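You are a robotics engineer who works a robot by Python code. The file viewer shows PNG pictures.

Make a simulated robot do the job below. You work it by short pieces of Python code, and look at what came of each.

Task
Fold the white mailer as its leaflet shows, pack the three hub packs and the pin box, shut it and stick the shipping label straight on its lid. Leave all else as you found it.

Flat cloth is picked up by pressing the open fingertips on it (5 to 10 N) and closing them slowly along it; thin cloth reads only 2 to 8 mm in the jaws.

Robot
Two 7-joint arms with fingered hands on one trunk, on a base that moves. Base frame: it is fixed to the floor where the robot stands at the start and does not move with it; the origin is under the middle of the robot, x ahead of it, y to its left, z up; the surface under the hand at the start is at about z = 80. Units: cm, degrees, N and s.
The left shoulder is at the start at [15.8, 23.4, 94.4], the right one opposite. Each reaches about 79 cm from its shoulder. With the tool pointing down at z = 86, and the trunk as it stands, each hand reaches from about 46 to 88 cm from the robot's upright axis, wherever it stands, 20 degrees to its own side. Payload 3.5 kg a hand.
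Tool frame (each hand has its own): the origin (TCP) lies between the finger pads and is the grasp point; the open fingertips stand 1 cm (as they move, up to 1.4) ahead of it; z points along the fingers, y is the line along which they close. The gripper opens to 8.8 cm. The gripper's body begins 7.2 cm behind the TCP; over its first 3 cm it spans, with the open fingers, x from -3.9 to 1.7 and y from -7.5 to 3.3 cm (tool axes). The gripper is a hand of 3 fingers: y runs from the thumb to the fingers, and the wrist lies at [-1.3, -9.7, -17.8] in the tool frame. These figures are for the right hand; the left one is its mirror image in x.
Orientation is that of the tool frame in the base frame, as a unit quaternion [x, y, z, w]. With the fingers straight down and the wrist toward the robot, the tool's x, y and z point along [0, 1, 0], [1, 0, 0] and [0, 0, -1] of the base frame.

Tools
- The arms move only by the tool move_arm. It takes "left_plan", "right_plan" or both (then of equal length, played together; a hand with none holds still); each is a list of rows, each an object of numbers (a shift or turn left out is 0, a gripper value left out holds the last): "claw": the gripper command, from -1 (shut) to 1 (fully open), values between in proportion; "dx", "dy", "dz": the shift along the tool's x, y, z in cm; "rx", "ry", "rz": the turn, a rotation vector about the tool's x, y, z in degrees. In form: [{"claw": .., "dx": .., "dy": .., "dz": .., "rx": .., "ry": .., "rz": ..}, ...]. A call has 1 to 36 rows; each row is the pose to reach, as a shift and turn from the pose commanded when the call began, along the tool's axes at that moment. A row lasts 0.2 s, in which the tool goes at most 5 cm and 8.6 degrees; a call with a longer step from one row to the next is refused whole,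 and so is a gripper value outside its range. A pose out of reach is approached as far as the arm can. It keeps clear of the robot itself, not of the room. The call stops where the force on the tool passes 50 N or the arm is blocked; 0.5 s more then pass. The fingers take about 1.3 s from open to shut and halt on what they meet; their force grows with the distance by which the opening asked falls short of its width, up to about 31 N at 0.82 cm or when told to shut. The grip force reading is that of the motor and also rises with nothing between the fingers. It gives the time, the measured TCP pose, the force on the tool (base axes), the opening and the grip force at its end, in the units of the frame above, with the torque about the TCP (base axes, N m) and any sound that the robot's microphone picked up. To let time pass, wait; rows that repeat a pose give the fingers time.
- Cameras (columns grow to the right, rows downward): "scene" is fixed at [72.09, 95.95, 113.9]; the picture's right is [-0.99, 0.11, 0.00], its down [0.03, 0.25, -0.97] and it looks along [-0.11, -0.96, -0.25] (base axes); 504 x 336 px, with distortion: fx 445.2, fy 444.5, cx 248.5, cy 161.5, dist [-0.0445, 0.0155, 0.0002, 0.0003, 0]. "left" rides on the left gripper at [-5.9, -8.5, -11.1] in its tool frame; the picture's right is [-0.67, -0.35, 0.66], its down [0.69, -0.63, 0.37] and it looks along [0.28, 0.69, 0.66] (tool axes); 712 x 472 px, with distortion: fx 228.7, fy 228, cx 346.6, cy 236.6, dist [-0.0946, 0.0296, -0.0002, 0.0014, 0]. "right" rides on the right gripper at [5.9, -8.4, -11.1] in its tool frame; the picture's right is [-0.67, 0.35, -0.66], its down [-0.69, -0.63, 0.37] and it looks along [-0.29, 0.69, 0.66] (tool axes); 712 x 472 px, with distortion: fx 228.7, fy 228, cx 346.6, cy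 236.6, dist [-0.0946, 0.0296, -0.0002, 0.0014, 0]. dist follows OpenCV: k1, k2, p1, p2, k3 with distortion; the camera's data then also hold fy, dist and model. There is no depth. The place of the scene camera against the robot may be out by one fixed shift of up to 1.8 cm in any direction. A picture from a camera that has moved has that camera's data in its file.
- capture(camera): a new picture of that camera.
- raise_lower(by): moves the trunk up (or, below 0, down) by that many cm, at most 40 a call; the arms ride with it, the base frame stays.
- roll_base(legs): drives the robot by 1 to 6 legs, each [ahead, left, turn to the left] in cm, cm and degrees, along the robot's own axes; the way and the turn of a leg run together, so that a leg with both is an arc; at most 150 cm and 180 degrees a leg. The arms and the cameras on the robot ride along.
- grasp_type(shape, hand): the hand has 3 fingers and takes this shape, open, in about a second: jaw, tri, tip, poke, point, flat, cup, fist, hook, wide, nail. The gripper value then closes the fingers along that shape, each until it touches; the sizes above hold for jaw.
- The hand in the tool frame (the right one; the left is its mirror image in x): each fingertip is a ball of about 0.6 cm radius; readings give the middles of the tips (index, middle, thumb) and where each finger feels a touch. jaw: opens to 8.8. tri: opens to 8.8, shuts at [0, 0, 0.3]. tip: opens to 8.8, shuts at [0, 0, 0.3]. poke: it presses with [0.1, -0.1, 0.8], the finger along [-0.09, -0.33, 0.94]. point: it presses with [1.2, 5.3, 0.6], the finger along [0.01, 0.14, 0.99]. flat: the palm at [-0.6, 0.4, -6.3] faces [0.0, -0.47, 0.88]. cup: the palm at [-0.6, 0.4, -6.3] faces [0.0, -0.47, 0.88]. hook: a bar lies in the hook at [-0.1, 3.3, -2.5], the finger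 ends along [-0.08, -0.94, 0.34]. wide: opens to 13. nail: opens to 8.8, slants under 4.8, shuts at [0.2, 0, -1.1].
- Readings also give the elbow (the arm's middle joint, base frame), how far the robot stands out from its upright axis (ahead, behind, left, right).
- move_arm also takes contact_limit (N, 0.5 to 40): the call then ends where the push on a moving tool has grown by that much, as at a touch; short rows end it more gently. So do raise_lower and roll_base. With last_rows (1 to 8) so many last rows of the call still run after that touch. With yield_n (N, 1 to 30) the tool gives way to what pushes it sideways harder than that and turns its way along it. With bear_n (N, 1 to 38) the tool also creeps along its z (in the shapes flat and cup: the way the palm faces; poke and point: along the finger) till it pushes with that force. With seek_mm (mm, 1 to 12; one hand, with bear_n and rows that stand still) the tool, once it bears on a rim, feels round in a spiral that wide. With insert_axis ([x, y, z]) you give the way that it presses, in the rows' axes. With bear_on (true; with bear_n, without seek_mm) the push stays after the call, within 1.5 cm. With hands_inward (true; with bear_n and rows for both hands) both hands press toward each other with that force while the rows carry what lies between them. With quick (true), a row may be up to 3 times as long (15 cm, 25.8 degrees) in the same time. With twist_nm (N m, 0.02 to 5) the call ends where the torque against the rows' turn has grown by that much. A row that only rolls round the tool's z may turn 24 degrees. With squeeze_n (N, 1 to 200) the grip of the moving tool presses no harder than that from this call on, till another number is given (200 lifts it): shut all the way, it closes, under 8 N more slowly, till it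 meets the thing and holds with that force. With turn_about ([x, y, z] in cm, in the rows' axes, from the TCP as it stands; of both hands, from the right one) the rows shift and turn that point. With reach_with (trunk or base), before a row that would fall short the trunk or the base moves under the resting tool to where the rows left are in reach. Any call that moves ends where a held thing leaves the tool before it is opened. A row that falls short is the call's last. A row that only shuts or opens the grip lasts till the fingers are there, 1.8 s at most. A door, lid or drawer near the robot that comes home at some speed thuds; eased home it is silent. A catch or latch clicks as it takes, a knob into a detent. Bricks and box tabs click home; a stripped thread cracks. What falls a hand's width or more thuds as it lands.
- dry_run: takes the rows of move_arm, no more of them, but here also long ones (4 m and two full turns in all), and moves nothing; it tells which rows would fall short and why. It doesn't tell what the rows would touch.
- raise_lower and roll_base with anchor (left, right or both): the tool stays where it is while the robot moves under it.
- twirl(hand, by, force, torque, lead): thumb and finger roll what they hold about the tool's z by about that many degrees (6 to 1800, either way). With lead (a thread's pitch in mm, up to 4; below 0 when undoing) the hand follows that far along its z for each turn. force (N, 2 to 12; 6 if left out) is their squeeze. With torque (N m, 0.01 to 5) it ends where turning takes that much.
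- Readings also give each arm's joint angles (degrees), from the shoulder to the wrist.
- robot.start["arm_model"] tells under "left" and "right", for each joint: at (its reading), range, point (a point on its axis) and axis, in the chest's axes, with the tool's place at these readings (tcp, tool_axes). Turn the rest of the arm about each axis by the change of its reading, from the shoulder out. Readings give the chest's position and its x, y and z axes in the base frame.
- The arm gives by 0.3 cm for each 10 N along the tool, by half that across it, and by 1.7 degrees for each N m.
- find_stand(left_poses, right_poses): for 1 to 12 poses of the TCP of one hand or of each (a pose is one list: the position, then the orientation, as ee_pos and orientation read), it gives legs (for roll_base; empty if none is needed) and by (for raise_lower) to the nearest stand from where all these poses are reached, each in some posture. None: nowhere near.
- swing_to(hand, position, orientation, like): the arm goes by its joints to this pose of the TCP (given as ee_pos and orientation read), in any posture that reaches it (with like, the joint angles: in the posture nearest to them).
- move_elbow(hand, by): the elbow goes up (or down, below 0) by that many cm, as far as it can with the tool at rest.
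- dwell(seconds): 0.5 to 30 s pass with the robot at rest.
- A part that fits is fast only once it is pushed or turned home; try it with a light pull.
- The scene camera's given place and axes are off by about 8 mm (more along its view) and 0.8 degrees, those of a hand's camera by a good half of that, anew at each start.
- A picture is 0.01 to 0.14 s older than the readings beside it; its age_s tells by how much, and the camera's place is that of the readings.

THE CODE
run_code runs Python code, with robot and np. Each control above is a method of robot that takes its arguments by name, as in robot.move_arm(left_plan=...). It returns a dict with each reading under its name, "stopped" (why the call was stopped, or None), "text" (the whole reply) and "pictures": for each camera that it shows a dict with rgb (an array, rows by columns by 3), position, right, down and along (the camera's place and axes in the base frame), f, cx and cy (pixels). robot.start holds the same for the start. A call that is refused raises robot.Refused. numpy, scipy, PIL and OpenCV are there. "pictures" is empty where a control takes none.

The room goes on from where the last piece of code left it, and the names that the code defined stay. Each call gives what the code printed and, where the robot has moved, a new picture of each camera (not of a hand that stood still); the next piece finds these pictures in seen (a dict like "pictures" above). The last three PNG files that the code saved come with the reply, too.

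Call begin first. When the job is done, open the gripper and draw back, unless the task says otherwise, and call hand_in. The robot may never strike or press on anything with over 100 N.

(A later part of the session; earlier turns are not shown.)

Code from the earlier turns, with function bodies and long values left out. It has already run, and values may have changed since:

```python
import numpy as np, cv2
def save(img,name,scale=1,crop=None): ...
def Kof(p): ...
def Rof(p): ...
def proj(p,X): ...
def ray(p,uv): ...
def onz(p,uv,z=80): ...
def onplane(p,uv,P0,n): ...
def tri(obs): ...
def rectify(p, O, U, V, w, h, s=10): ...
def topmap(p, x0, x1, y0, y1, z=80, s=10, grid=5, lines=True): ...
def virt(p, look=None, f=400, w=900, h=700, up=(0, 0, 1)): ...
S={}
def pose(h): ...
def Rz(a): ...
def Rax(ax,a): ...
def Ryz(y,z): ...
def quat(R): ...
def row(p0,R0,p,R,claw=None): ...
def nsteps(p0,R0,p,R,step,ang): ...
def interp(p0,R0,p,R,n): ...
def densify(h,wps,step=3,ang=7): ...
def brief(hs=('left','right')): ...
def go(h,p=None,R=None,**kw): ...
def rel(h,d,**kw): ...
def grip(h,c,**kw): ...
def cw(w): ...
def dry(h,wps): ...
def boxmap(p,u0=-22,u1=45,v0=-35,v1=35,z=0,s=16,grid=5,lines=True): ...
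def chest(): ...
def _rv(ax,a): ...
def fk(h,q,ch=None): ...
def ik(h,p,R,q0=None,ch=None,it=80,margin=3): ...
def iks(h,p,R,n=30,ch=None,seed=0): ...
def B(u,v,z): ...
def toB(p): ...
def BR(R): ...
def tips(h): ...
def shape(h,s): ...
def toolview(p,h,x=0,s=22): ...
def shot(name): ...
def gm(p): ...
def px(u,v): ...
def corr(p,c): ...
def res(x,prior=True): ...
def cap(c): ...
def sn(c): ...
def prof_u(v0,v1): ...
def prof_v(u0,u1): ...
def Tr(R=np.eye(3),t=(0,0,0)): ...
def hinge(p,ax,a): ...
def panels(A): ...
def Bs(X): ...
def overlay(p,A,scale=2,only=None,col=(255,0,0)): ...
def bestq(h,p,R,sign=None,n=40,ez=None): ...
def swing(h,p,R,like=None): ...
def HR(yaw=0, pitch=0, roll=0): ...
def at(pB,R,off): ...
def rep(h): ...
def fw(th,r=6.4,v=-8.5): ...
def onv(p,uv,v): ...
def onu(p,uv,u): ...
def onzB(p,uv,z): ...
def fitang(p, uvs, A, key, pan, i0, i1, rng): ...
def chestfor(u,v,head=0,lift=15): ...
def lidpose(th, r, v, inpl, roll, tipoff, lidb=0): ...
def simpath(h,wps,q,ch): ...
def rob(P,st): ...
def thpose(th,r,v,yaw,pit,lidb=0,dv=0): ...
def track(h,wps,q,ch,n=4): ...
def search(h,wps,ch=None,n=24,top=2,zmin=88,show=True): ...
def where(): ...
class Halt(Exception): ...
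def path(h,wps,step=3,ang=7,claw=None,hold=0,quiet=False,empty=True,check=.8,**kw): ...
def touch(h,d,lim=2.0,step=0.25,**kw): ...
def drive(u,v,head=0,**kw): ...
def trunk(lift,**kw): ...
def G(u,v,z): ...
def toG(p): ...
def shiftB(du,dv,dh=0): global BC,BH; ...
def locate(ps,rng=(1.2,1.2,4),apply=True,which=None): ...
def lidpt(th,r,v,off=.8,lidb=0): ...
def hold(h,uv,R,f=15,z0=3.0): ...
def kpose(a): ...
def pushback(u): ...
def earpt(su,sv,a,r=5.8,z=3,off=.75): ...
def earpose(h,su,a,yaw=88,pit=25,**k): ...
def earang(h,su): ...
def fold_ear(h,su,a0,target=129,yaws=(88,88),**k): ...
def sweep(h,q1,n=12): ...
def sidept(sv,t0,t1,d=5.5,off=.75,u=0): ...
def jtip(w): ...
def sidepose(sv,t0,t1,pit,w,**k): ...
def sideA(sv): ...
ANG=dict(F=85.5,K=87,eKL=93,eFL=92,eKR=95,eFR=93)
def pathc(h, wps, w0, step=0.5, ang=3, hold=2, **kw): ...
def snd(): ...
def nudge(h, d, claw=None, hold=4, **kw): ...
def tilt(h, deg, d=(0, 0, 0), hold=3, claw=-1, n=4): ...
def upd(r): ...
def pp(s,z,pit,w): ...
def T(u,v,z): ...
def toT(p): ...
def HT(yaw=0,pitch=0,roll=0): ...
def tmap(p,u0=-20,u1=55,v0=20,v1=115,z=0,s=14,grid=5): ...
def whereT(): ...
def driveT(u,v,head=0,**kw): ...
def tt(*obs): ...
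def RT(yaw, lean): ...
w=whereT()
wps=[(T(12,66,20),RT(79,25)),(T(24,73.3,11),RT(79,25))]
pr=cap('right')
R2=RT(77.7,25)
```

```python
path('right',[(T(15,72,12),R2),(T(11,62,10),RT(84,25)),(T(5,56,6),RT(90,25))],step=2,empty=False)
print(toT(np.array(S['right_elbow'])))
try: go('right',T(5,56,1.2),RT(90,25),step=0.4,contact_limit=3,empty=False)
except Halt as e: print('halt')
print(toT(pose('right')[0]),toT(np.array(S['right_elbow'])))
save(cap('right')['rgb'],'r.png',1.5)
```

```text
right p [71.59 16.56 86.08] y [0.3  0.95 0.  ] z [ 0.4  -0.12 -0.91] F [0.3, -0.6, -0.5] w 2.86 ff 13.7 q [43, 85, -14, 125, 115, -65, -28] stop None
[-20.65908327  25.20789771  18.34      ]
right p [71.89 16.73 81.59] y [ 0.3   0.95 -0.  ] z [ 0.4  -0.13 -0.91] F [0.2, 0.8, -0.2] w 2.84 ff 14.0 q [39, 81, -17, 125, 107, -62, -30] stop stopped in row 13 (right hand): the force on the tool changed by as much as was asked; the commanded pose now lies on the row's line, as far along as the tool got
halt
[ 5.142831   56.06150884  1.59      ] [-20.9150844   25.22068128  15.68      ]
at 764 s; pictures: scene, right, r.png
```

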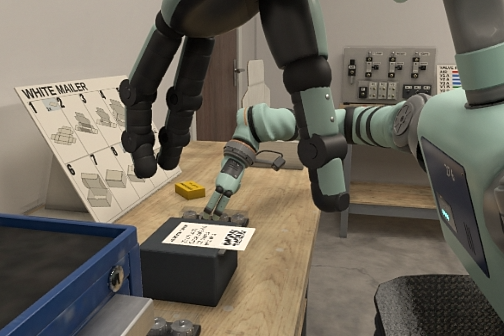

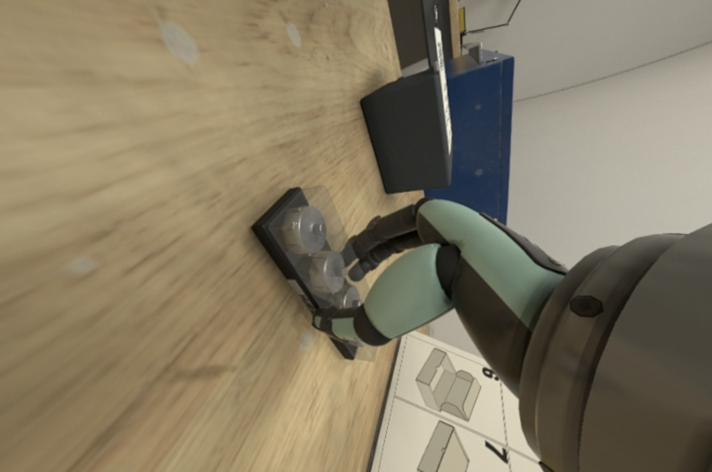

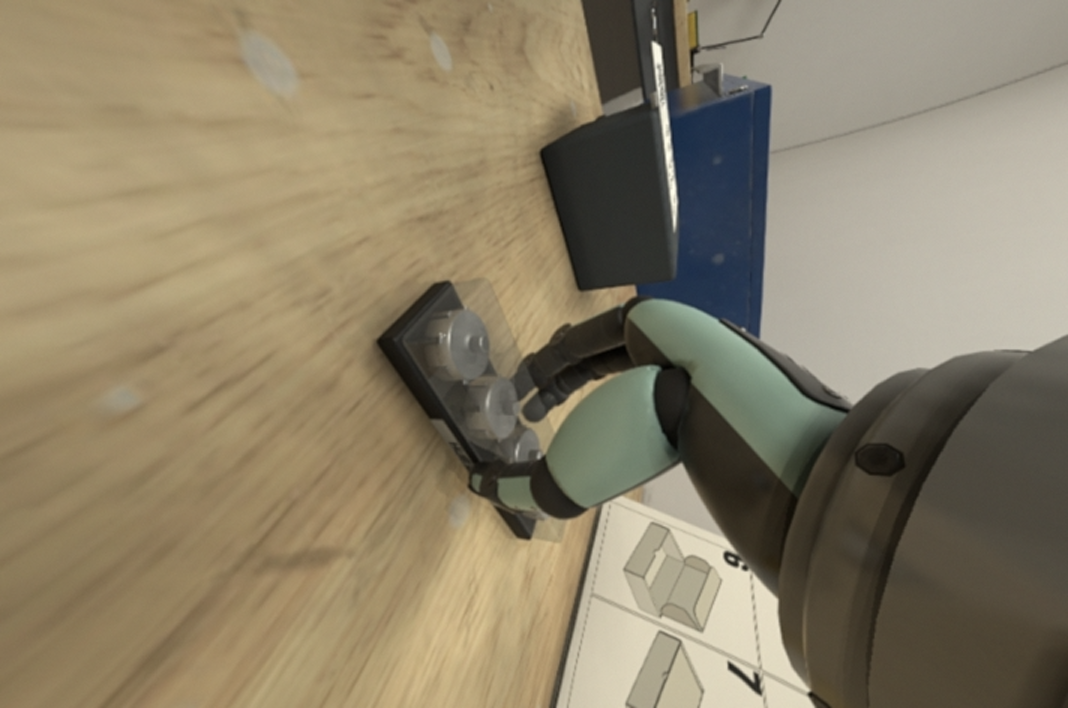

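```python
grip('right',cw(5.8))
path('right',[(T(5,56,6),RT(90,25)),(T(4,60,18),HT(90))],step=2,check=1.5)
trunk(8,contact_limit=8)
wps=[(T(3.2,75,20),HT(92)),(T(3.2,90.8,13),HT(92))]
print(dry('right',wps+[(T(3.2,90.8,1.4),HT(92))]))
print(toT(pose('left')[0]))
path('right',wps)
print(toT(np.array(S['right_elbow'])))
pr=cap('right'); save(pr['rgb'],'r.png',2)
save(tmap(pr,-7,14,81,99,z=0.6,s=40,grid=1),'m.png')
pl=cap('left');save(tmap(pl,-7,14,81,99,z=0.6,s=40,grid=1),'m2.png')
```

```text
right p [71.91 16.72 81.55] y [ 0.3   0.95 -0.  ] z [ 0.4  -0.13 -0.91] F [-1.0, 0.7, 0.3] w 5.87 ff 0.0 q [39, 81, -17, 125, 107, -62, -30] stop None
right p [72.06 20.97 98.21] y [0.31 0.95 0.  ] z [ 0. -0. -1.] F [-0.1, 0.0, -0.4] w 5.79 ff 0.1 q [86, 78, -35, 106, 151, -99, 0] stop None
trunk [-13.0, 32.5] None
every row is in reach
right fingertips at the last pose, as now bent (base frame): [[81.2, 53.9, 81.1], [82.5, 53.5, 81.1], [79.7, 46.9, 81.1]]
[-14.02719865 114.13219476  30.13      ]
right p [80.96 50.37 92.98] y [ 0.27  0.96 -0.  ] z [-0.  0. -1.] F [0.1, 0.2, -0.7] w 5.79 ff 0.0 q [99, 27, -55, 82, 115, -84, 11] stop None
[-3.20518738 54.42642811 23.28      ]
at 773 s; pictures: scene, right, left, r.png, m.png, m2.png
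```

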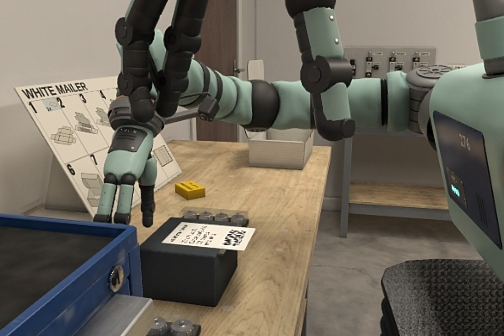

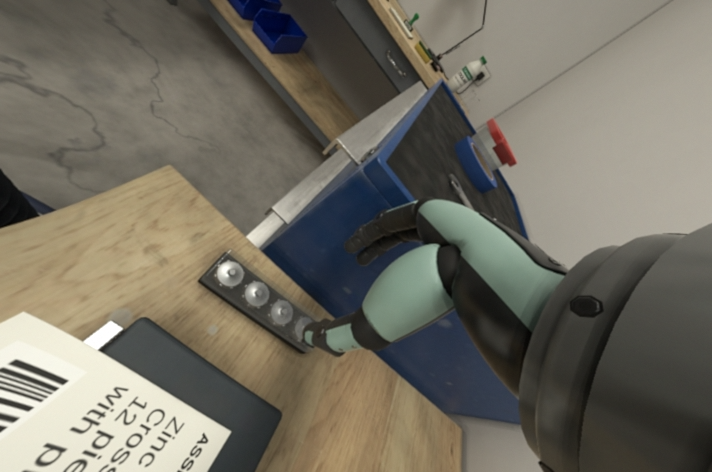

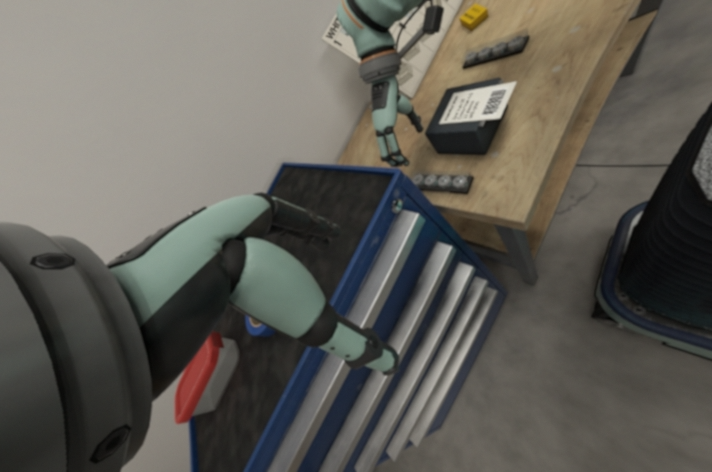

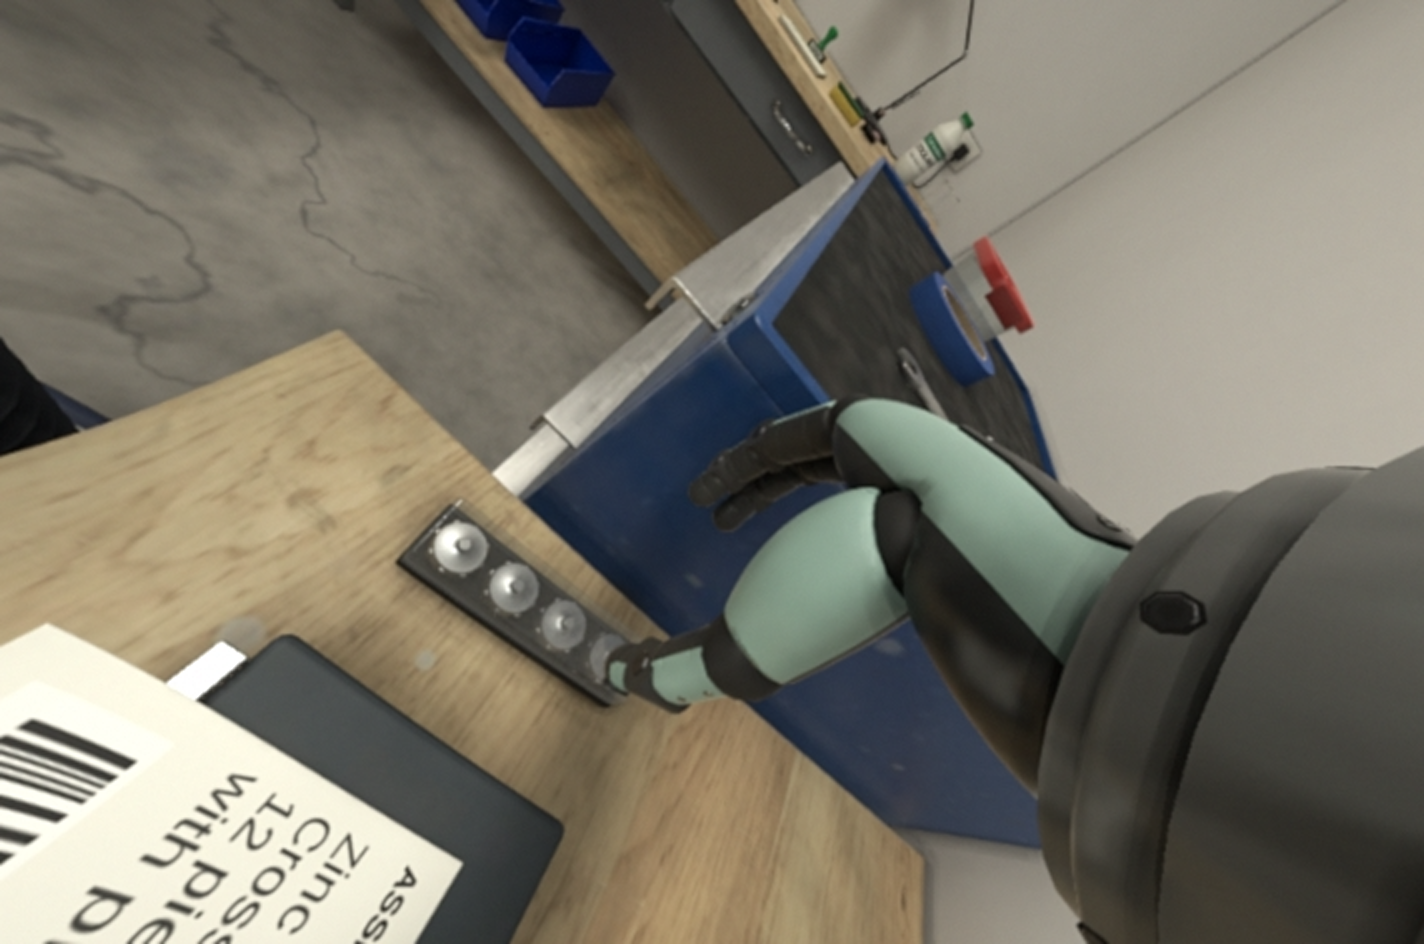

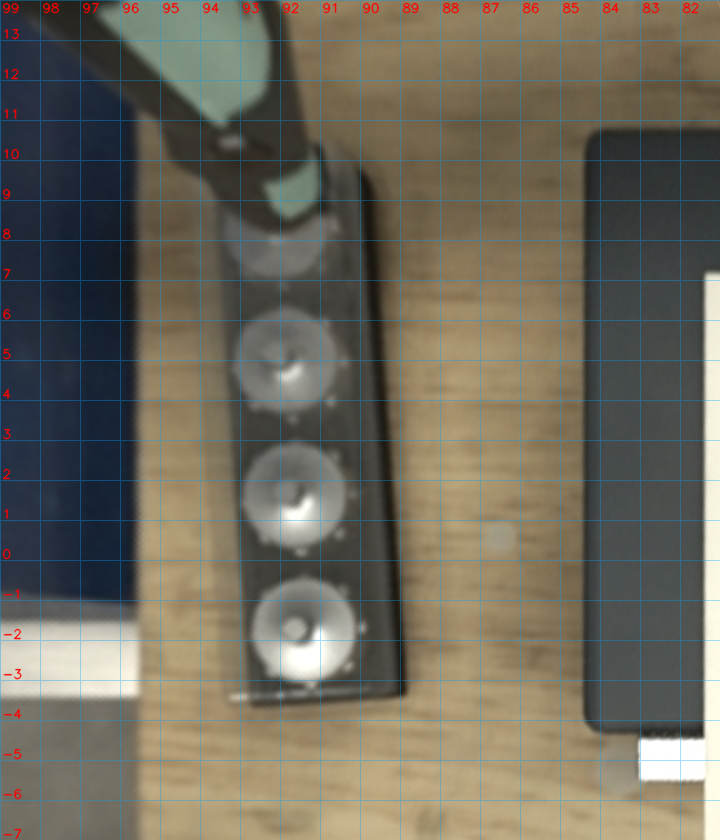

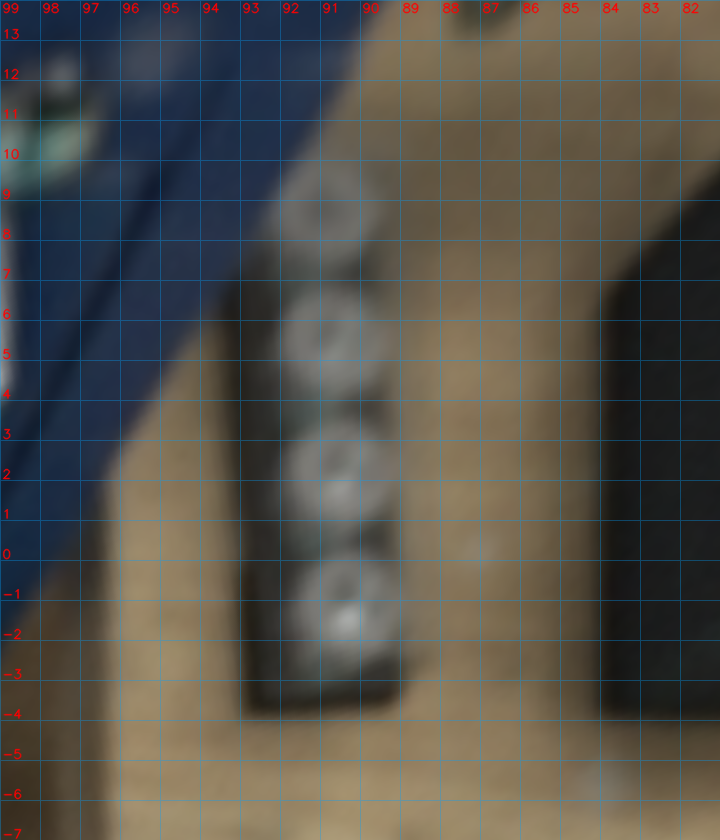

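```python
R3=HT(93.7)
go('right',T(3.1,91.38,8),R3,step=1,contact_limit=5,claw=cw(5.4))
go('right',T(3.1,91.38,1.45),R3,step=0.5,contact_limit=4)
print(toT(np.array(S['right_elbow'])))
grip('right',-1,squeeze_n=14)
print(S.get('right_touch'))
go('right',T(3.1,91.38,3.2),R3,step=0.5,empty=False)
go('right',T(3.1,91.2,15),R3,step=1.5,empty=False)
print(S['right_width'])
pr=cap('right');save(pr['rgb'],'r.png',1.5)
```

```text
right p [80.35 51.16 88.08] y [ 0.24  0.97 -0.  ] z [ 0. -0. -1.] F [0.5, -0.3, 0.6] w 5.38 ff 0.0 q [94, 26, -56, 84, 110, -80, 8] stop None
right p [80.86 50.78 81.46] y [0.24 0.97 0.  ] z [ 0.  0. -1.] F [-0.5, 0.1, 0.0] w 5.38 ff 0.0 q [86, 23, -58, 82, 103, -75, 2] stop None
[-4.67084297 54.80899013 15.74      ]
right p [80.85 50.81 81.51] y [0.24 0.97 0.01] z [ 0.    0.01 -1.  ] F [-0.1, -1.0, 2.7] w 3.05 ff 13.8 q [86, 23, -58, 81, 103, -75, 2] stop None
[[0.46, 1.69, 0.4], [-0.87, 1.65, 0.41], [-0.08, -1.97, 0.31]]
right p [80.68 51.21 83.07] y [ 0.24  0.97 -0.  ] z [-0.  0. -1.] F [0.2, -0.5, -1.3] w 2.97 ff 13.9 q [88, 24, -58, 82, 105, -77, 3] stop None
right p [80.42 50.59 94.81] y [ 0.25  0.97 -0.  ] z [-0.01  0.   -1.  ] F [0.2, 0.2, -1.1] w 2.97 ff 14.1 q [101, 28, -54, 82, 118, -86, 11] stop None
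2.97
at 784 s; pictures: scene, right, r.png
```

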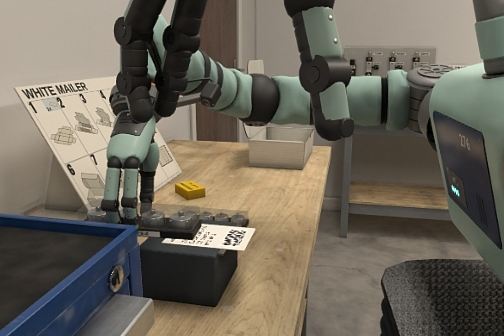

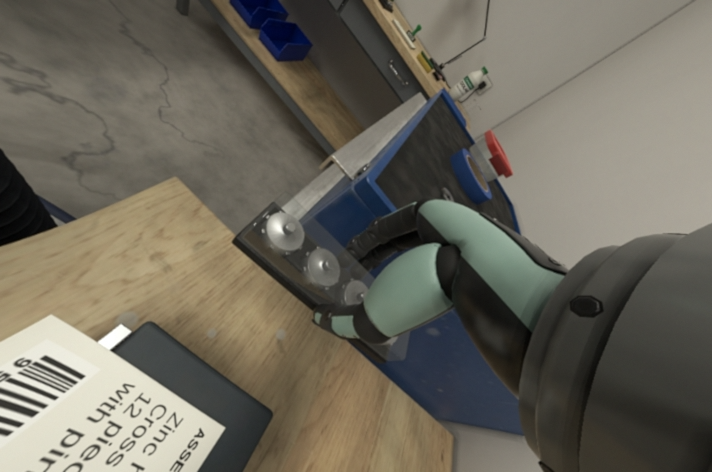

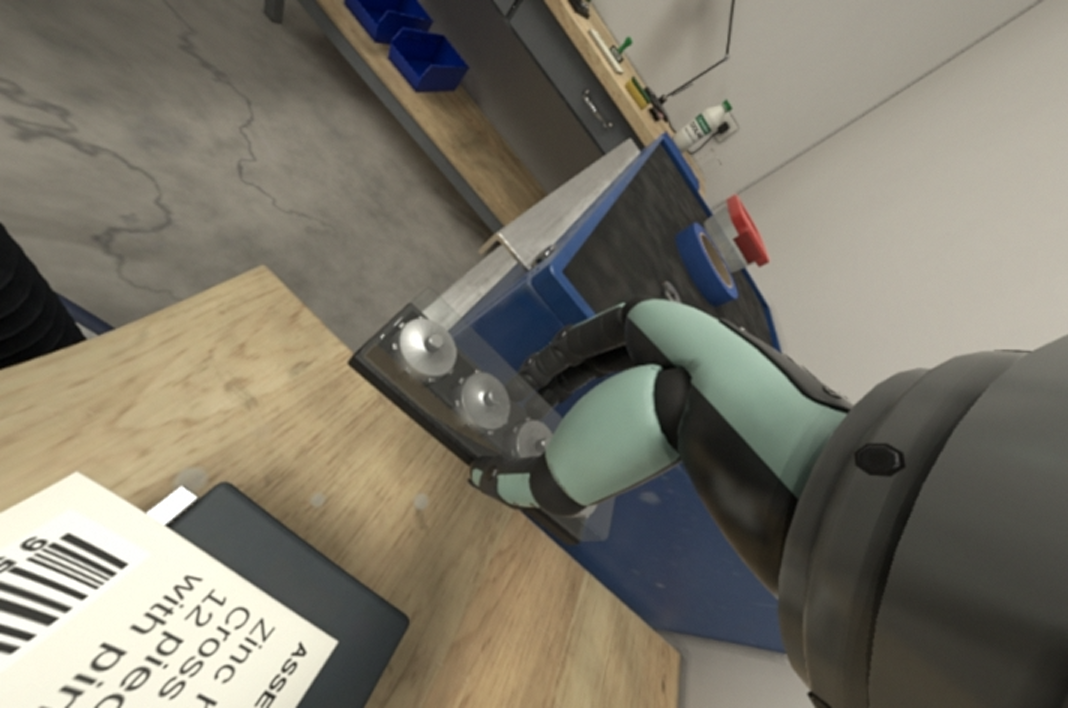

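```python
path('right',[(T(3,88,18),R3),(T(-2,62,18),HT(95))],empty=False)
trunk(12,contact_limit=8)
driveT(-52.5,18,0)
print(toB(pose('right')[0]),S['right_width'])
go('right',B(0,0.1,13),HR(90),empty=False)
pr=cap('right'); save(overlay(pr,ANG,2),'r.png')
p,R=pose('right')
save(boxmap(pr,-9,9,-13,13,z=0.8,s=36,grid=1),'m.png')
```

```text
right p [67.19 24.58 98.24] y [0.22 0.98 0.  ] z [ 0.01  0.   -1.  ] F [0.5, -0.2, -1.3] w 2.96 ff 13.6 q [78, 78, -34, 116, 148, -92, -2] stop None
trunk [-17.0, 28.5] None
baseT [-53.17  18.19  -0.9 ] None
[-9.17165705  0.2955281  22.1       ] 2.91
right p [ 50.15 -34.96  92.93] y [0.32 0.95 0.  ] z [ 0.  0. -1.] F [0.5, 0.4, -1.2] w 2.91 ff 14.4 q [71, 60, -42, 92, 135, -94, -19] stop None
at 797 s; pictures: scene, right, left, r.png, m.png
```

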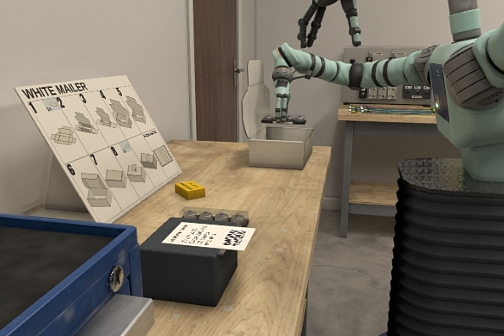

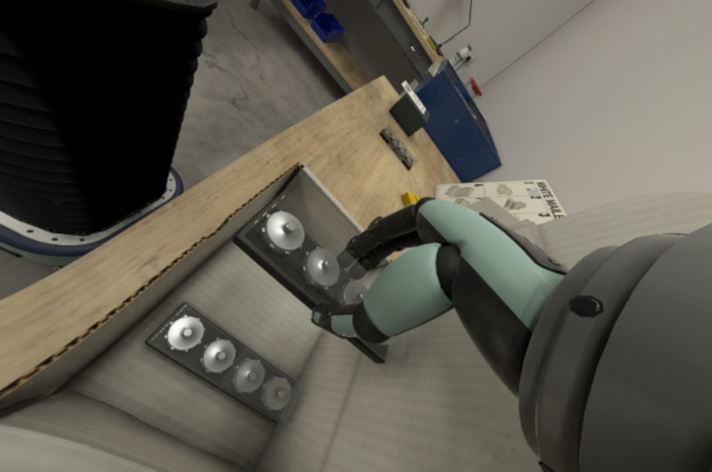

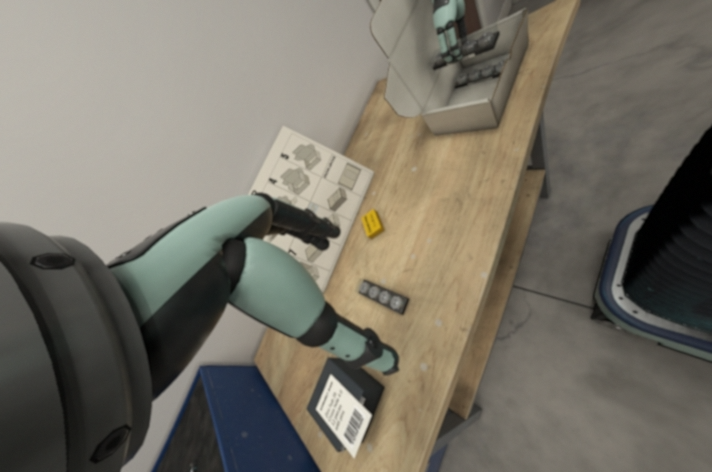

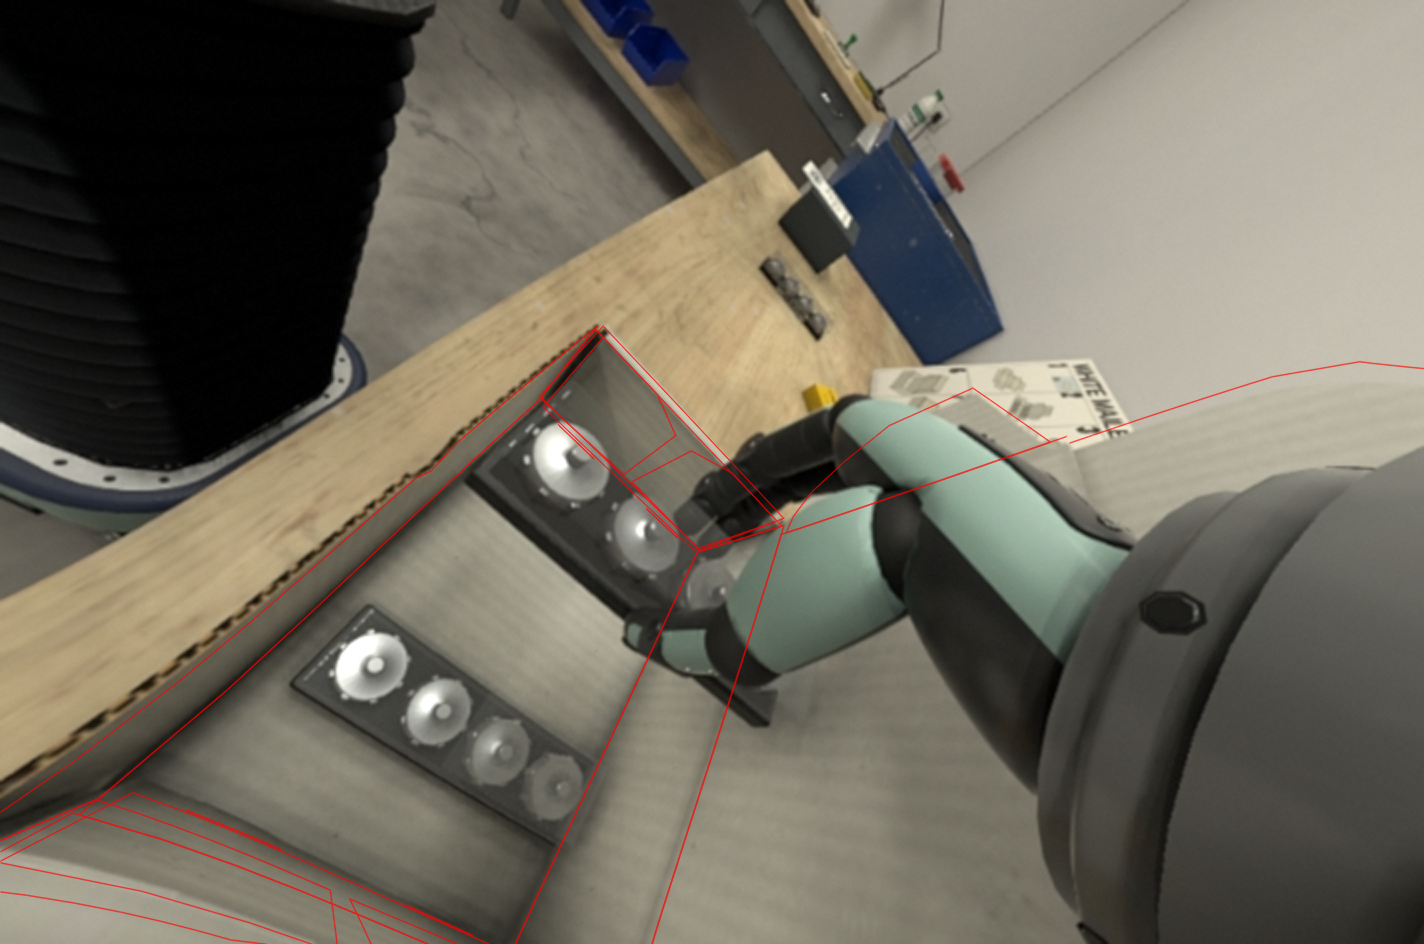

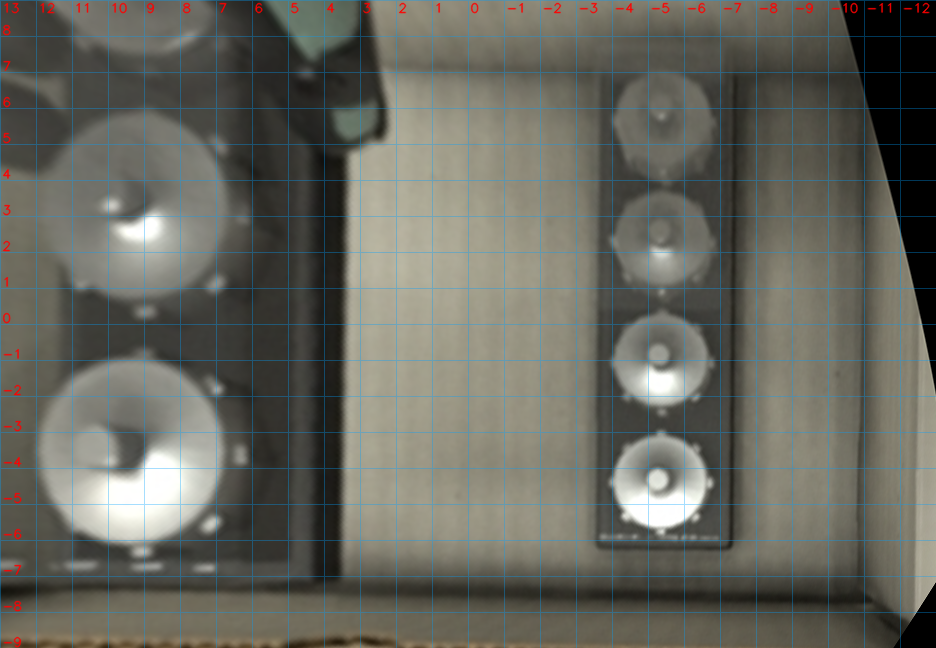

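```python
p,R=pose('right')
qs=[]
for uv in [(233,240.5),(385,362)]:
    q=onz(pr,np.array(uv),p[2]-1.45); qs.append(R.T@(q-p)); print(qs[-1].round(2))
off=(qs[0][0]+qs[1][0])/2; print(off)
u0=0.4+off
go('right',B(u0,0.3,10.5),HR(90),empty=False)
try: go('right',B(u0,0.3,1.2),HR(90),empty=False,step=0.5,contact_limit=3)
except Halt as e: print('halt')
z=toB(pose('right')[0]); print(z)
if z[2]<2.1:
    grip('right',cw(4.7))
    go('right',B(u0,0.3,6),HR(90),step=0.8,check=1.5)
    go('right',B(-1,0.3,20),HR(90),check=1.5)
pr=cap('right'); save(overlay(pr,ANG,1.5),'r.png')
```

```text
[ 6.69 -1.89  1.42]
[-7.   -1.64  1.47]
-0.1518592602650708
right p [ 50.22 -34.89  90.6 ] y [0.32 0.95 0.  ] z [-0.01  0.   -1.  ] F [-0.9, -0.4, -1.7] w 2.91 ff 13.9 q [69, 59, -42, 92, 133, -92, -20] stop None
right p [ 50.3  -35.01  82.16] y [ 0.32  0.95 -0.  ] z [-0. -0. -1.] F [-0.5, 0.4, -0.3] w 2.91 ff 13.5 q [60, 54, -42, 88, 124, -86, -29] stop stopped in row 19 (right hand): the force on the tool changed by as much as was asked; the commanded pose now lies on the row's line, as far along as the tool got
halt
[0.29964017 0.21168894 2.16      ]
at 802 s; pictures: scene, right, r.png
```

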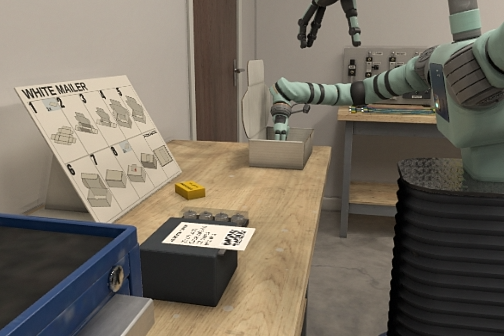

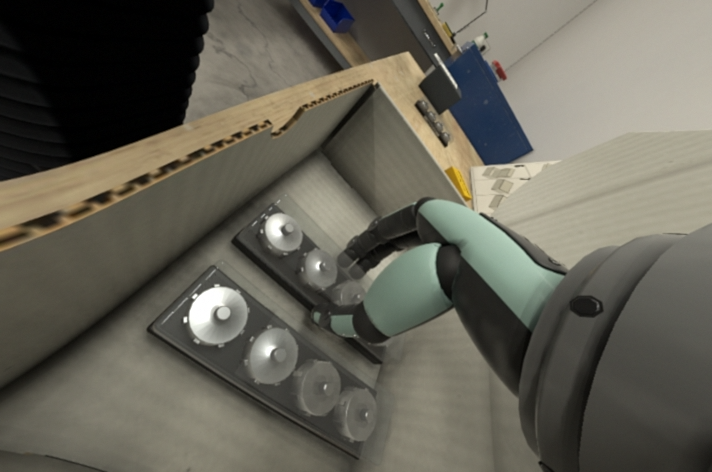

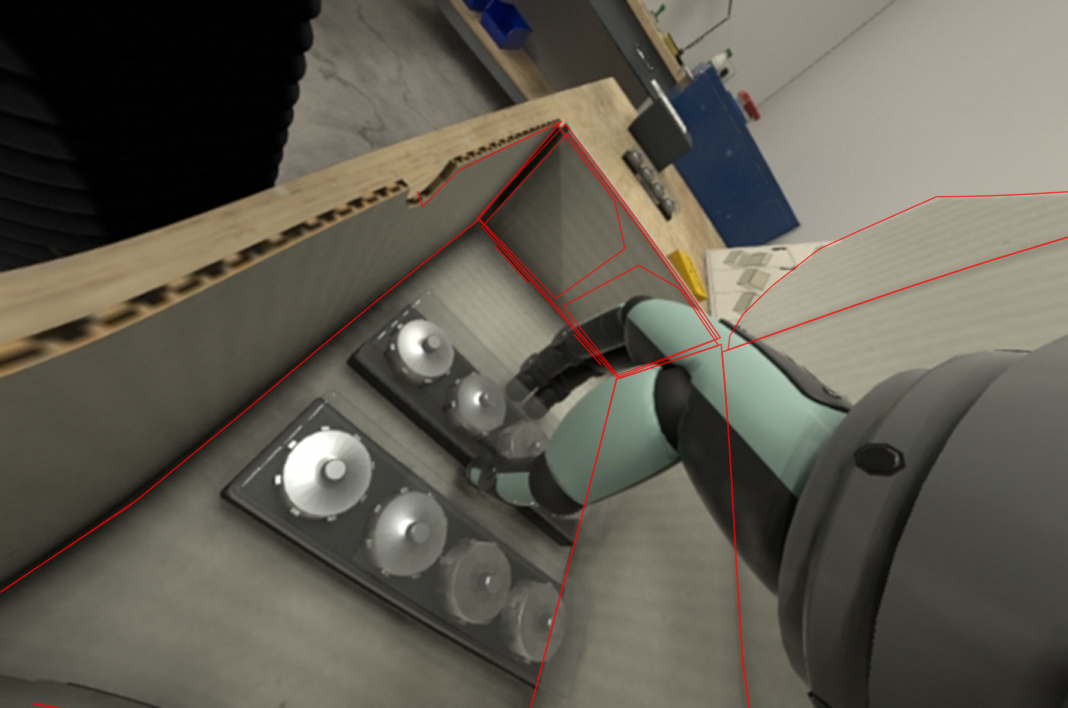

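```python
grip('right',cw(4.7))
go('right',B(u0,0.3,6),HR(90),step=0.8,check=1.5)
go('right',B(-1,0.3,20),HR(90),check=1.5)
go('right',B(-9,-22,26),HR(60))
driveT(-50,33,0)
print(toT(pose('right')[0]),toT(pose('left')[0]))
wps=[(T(2,60,22),HT(-70)),(T(5.1,56,12),HT(-90))]
print(dry('left',wps+[(T(5.1,56,1.4),HT(-90))]))
path('left',wps,claw=cw(5.6))
print(toT(np.array(S['left_elbow'])))
pl=cap('left'); save(tmap(pl,-5,15,48,64,z=0.6,s=40,grid=1),'m.png')
```

```text
right p [ 50.31 -34.97  82.11] y [ 0.32  0.95 -0.01] z [-0.   -0.01 -1.  ] F [0.4, 0.2, 0.0] w 4.56 ff 0.1 q [60, 54, -42, 88, 124, -86, -29] stop None
right p [ 50.26 -34.92  85.97] y [0.32 0.95 0.  ] z [ 0.01  0.   -1.  ] F [-0.6, 0.9, -0.1] w 4.59 ff 0.1 q [64, 57, -42, 91, 128, -88, -26] stop None
right p [ 49.   -34.5  100.09] y [ 0.32  0.95 -0.  ] z [-0.  0. -1.] F [-0.4, -0.1, 0.2] w 4.59 ff 0.1 q [79, 64, -42, 93, 144, -99, -12] stop None
right p [ 34.31 -53.09 105.82] y [ 0.75  0.66 -0.01] z [-0.01 -0.   -1.  ] F [0.2, 0.2, 0.3] w 4.59 ff 0.0 q [52, 113, -30, 99, 165, -85, -26] stop None
baseT [-49.88  33.19  -0.5 ] None
[-5.9697727  -6.28720437 25.65      ] [-12.93307861  68.92541539  34.14      ]
every row is in reach
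left fingertips at the last pose, as now bent (base frame): [[69.9, 12.2, 81.2], [71.2, 11.7, 81.1], [73.4, 21.5, 81.3]]
left p [72.07 16.93 92.05] y [-0.3  -0.95 -0.  ] z [ 0. -0. -1.] F [0.0, 0.7, -0.5] w 5.68 ff 0.1 q [70, 66, -44, 85, 142, -95, -30] stop None
[-19.35629367  78.9890881   25.75      ]
at 814 s; pictures: scene, right, left, m.png
```

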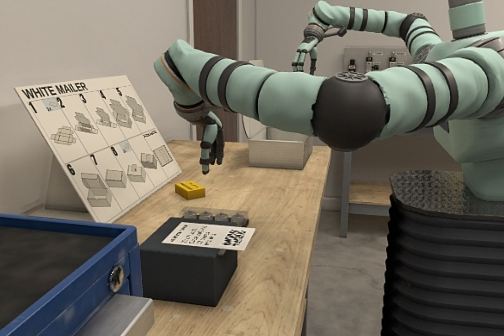

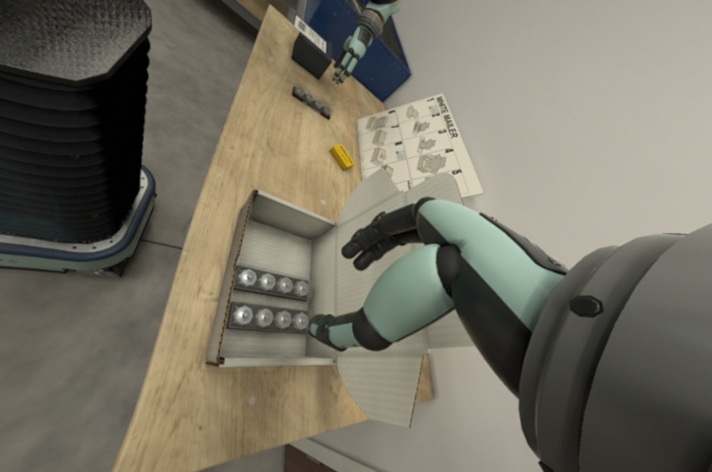

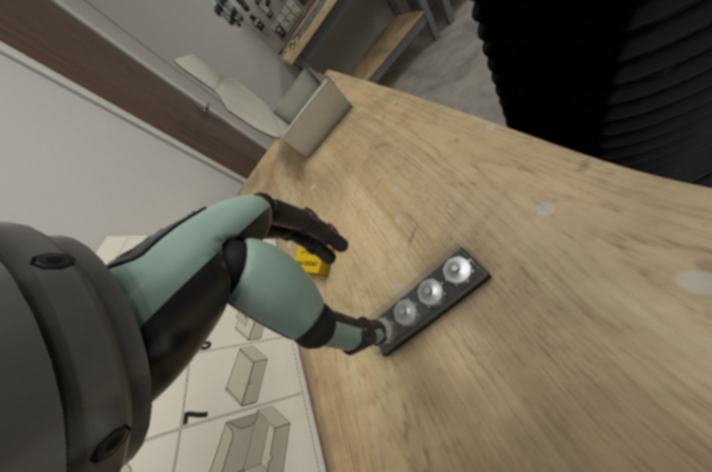

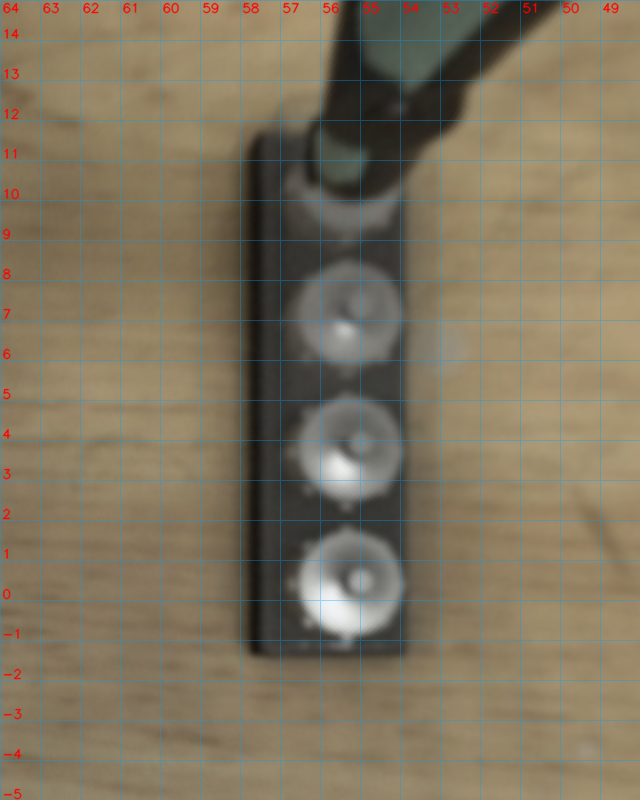

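```python
RL=HT(-90)
go('left',T(5.2,55.75,5),RL,step=2)
go('left',T(5.2,55.75,1.45),RL,step=0.5,contact_limit=4)
grip('left',-1,squeeze_n=14)
print(S.get('left_touch'),toT(np.array(S['left_elbow'])))
go('left',T(5.2,55.75,3.2),RL,step=0.5,empty=False)
go('left',T(-1,50,16),RL,step=2,empty=False)
print(S['left_width'])
go('right',T(-14,-12,26),HT(60))
driveT(-52,-2,0)
print(toB(pose('left')[0]),toB(pose('right')[0]))
go('left',B(0,5.9,13),HR(-90),empty=False)
pl=cap('left'); save(overlay(pl,ANG,2),'l.png')
save(boxmap(pl,-9,9,-13,13,z=0.8,s=36,grid=1),'m.png')
```

```text
left p [71.86 16.36 84.94] y [-0.3  -0.95  0.  ] z [-0.  0. -1.] F [-0.1, 0.5, -0.2] w 5.68 ff 0.1 q [63, 61, -44, 84, 134, -89, -36] stop None
left p [71.58 16.15 81.42] y [-0.3  -0.95  0.  ] z [-0. -0. -1.] F [0.8, -0.8, -0.6] w 5.68 ff 0.1 q [60, 59, -44, 82, 130, -86, -39] stop None
left p [71.57 16.14 81.45] y [-0.3  -0.95  0.  ] z [-0. -0. -1.] F [-0.2, -0.4, 1.5] w 3.11 ff 14.1 q [60, 59, -44, 82, 130, -86, -39] stop None
[[-0.48, 1.52, 0.59], [0.87, 1.5, 0.61], [-0.06, -2.29, 0.41]] [-20.09538996  77.58811106  19.8       ]
left p [71.76 16.57 83.25] y [-0.3  -0.95  0.  ] z [-0. -0. -1.] F [-0.3, -0.4, -1.8] w 2.72 ff 14.1 q [62, 60, -44, 83, 132, -88, -37] stop None
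left p [64.15 12.93 95.77] y [-0.31 -0.95 -0.  ] z [ 0.  0. -1.] F [0.7, -0.1, -0.7] w 2.72 ff 14.3 q [73, 69, -44, 105, 139, -88, -15] stop None
2.72
  !! right hand out of reach, approached as far as the arm can: row 1 (row 1: joint 5 at its end (1 is at the shoulder); short by 2.5 cm and 0.0 degrees)
right p [ 42.5  -39.26 105.81] y [ 0.75  0.67 -0.  ] z [-0.01  0.   -1.  ] F [-0.2, 0.6, 0.6] w 4.59 ff 0.0 q [52, 113, -30, 99, 165, -84, -27] stop None
['chest position: [16.26, 10.57, 108.74]', 'chest axes: [[0.9282, -0.3016, -0.2181], [0.3091, 0.951, 0.0004], [0.2072, -0.0678, 0.9759]]', 'stops so far: 1, the hardest at 57 N']
Traceback (most recent call last):
  File "code97", line 9, in <module>
    go('right',T(-14,-12,26),HT(60))
    ~~^^^^^^^^^^^^^^^^^^^^^^^^^^^^^^
  File "code28", line 19, in path
    if e>check or a>4*max(1,check): brief(h); print(r['text'].split('\n')[-3:]); raise Halt('fell short %.1f cm %.1f deg'%(e,a))
                                                                                 ^^^^^^^^^^^^^^^^^^^^^^^^^^^^^^^^^^^^^^^^^^^^^^^
Halt: fell short 10.0 cm 0.7 deg
at 823 s; pictures: scene, left
```

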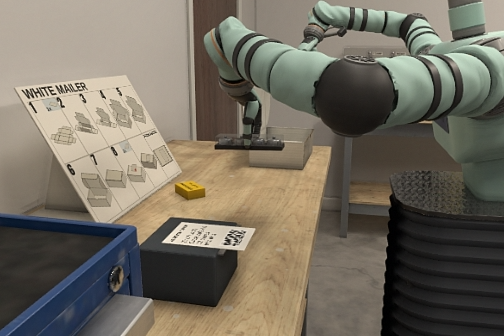

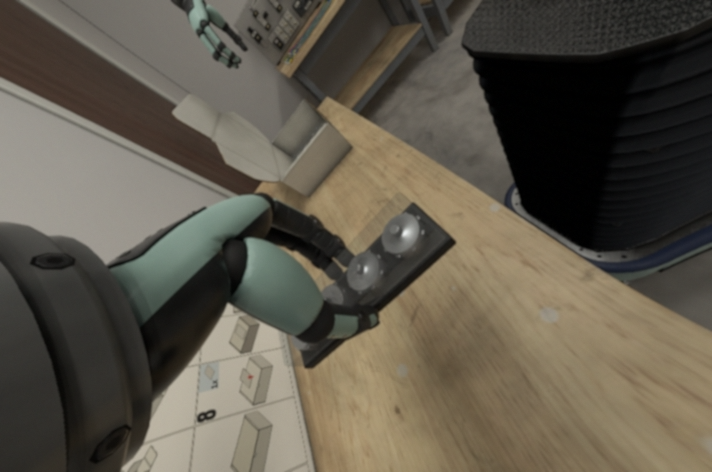

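```python
go('right',T(-8,-3,26),HT(35))
driveT(-52,2,0)
print(toB(pose('left')[0]),toB(pose('right')[0]))
go('left',B(0,5.9,13),HR(-90),empty=False)
pl=cap('left'); save(overlay(pl,ANG,2),'l.png')
save(boxmap(pl,-9,9,-13,13,z=0.8,s=36,grid=1),'m.png')
```

```text
right p [ 41.25 -35.38 106.18] y [0.96 0.3  0.  ] z [ 0. -0. -1.] F [-0.9, 0.4, 0.1] w 4.59 ff 0.1 q [56, 128, -37, 119, 152, -58, -7] stop None
baseT [-51.81   1.96  -0.3 ] None
[-3.28778542 18.55545567 15.93      ] [ -9.74609477 -34.68419347  25.87      ]
left p [ 51.71 -29.65  92.91] y [-0.32 -0.95  0.  ] z [-0.  0. -1.] F [0.5, -0.3, -1.3] w 2.72 ff 14.2 q [82, 47, -53, 94, 124, -83, -7] stop None
at 829 s; pictures: scene, right, left, l.png, m.png
```

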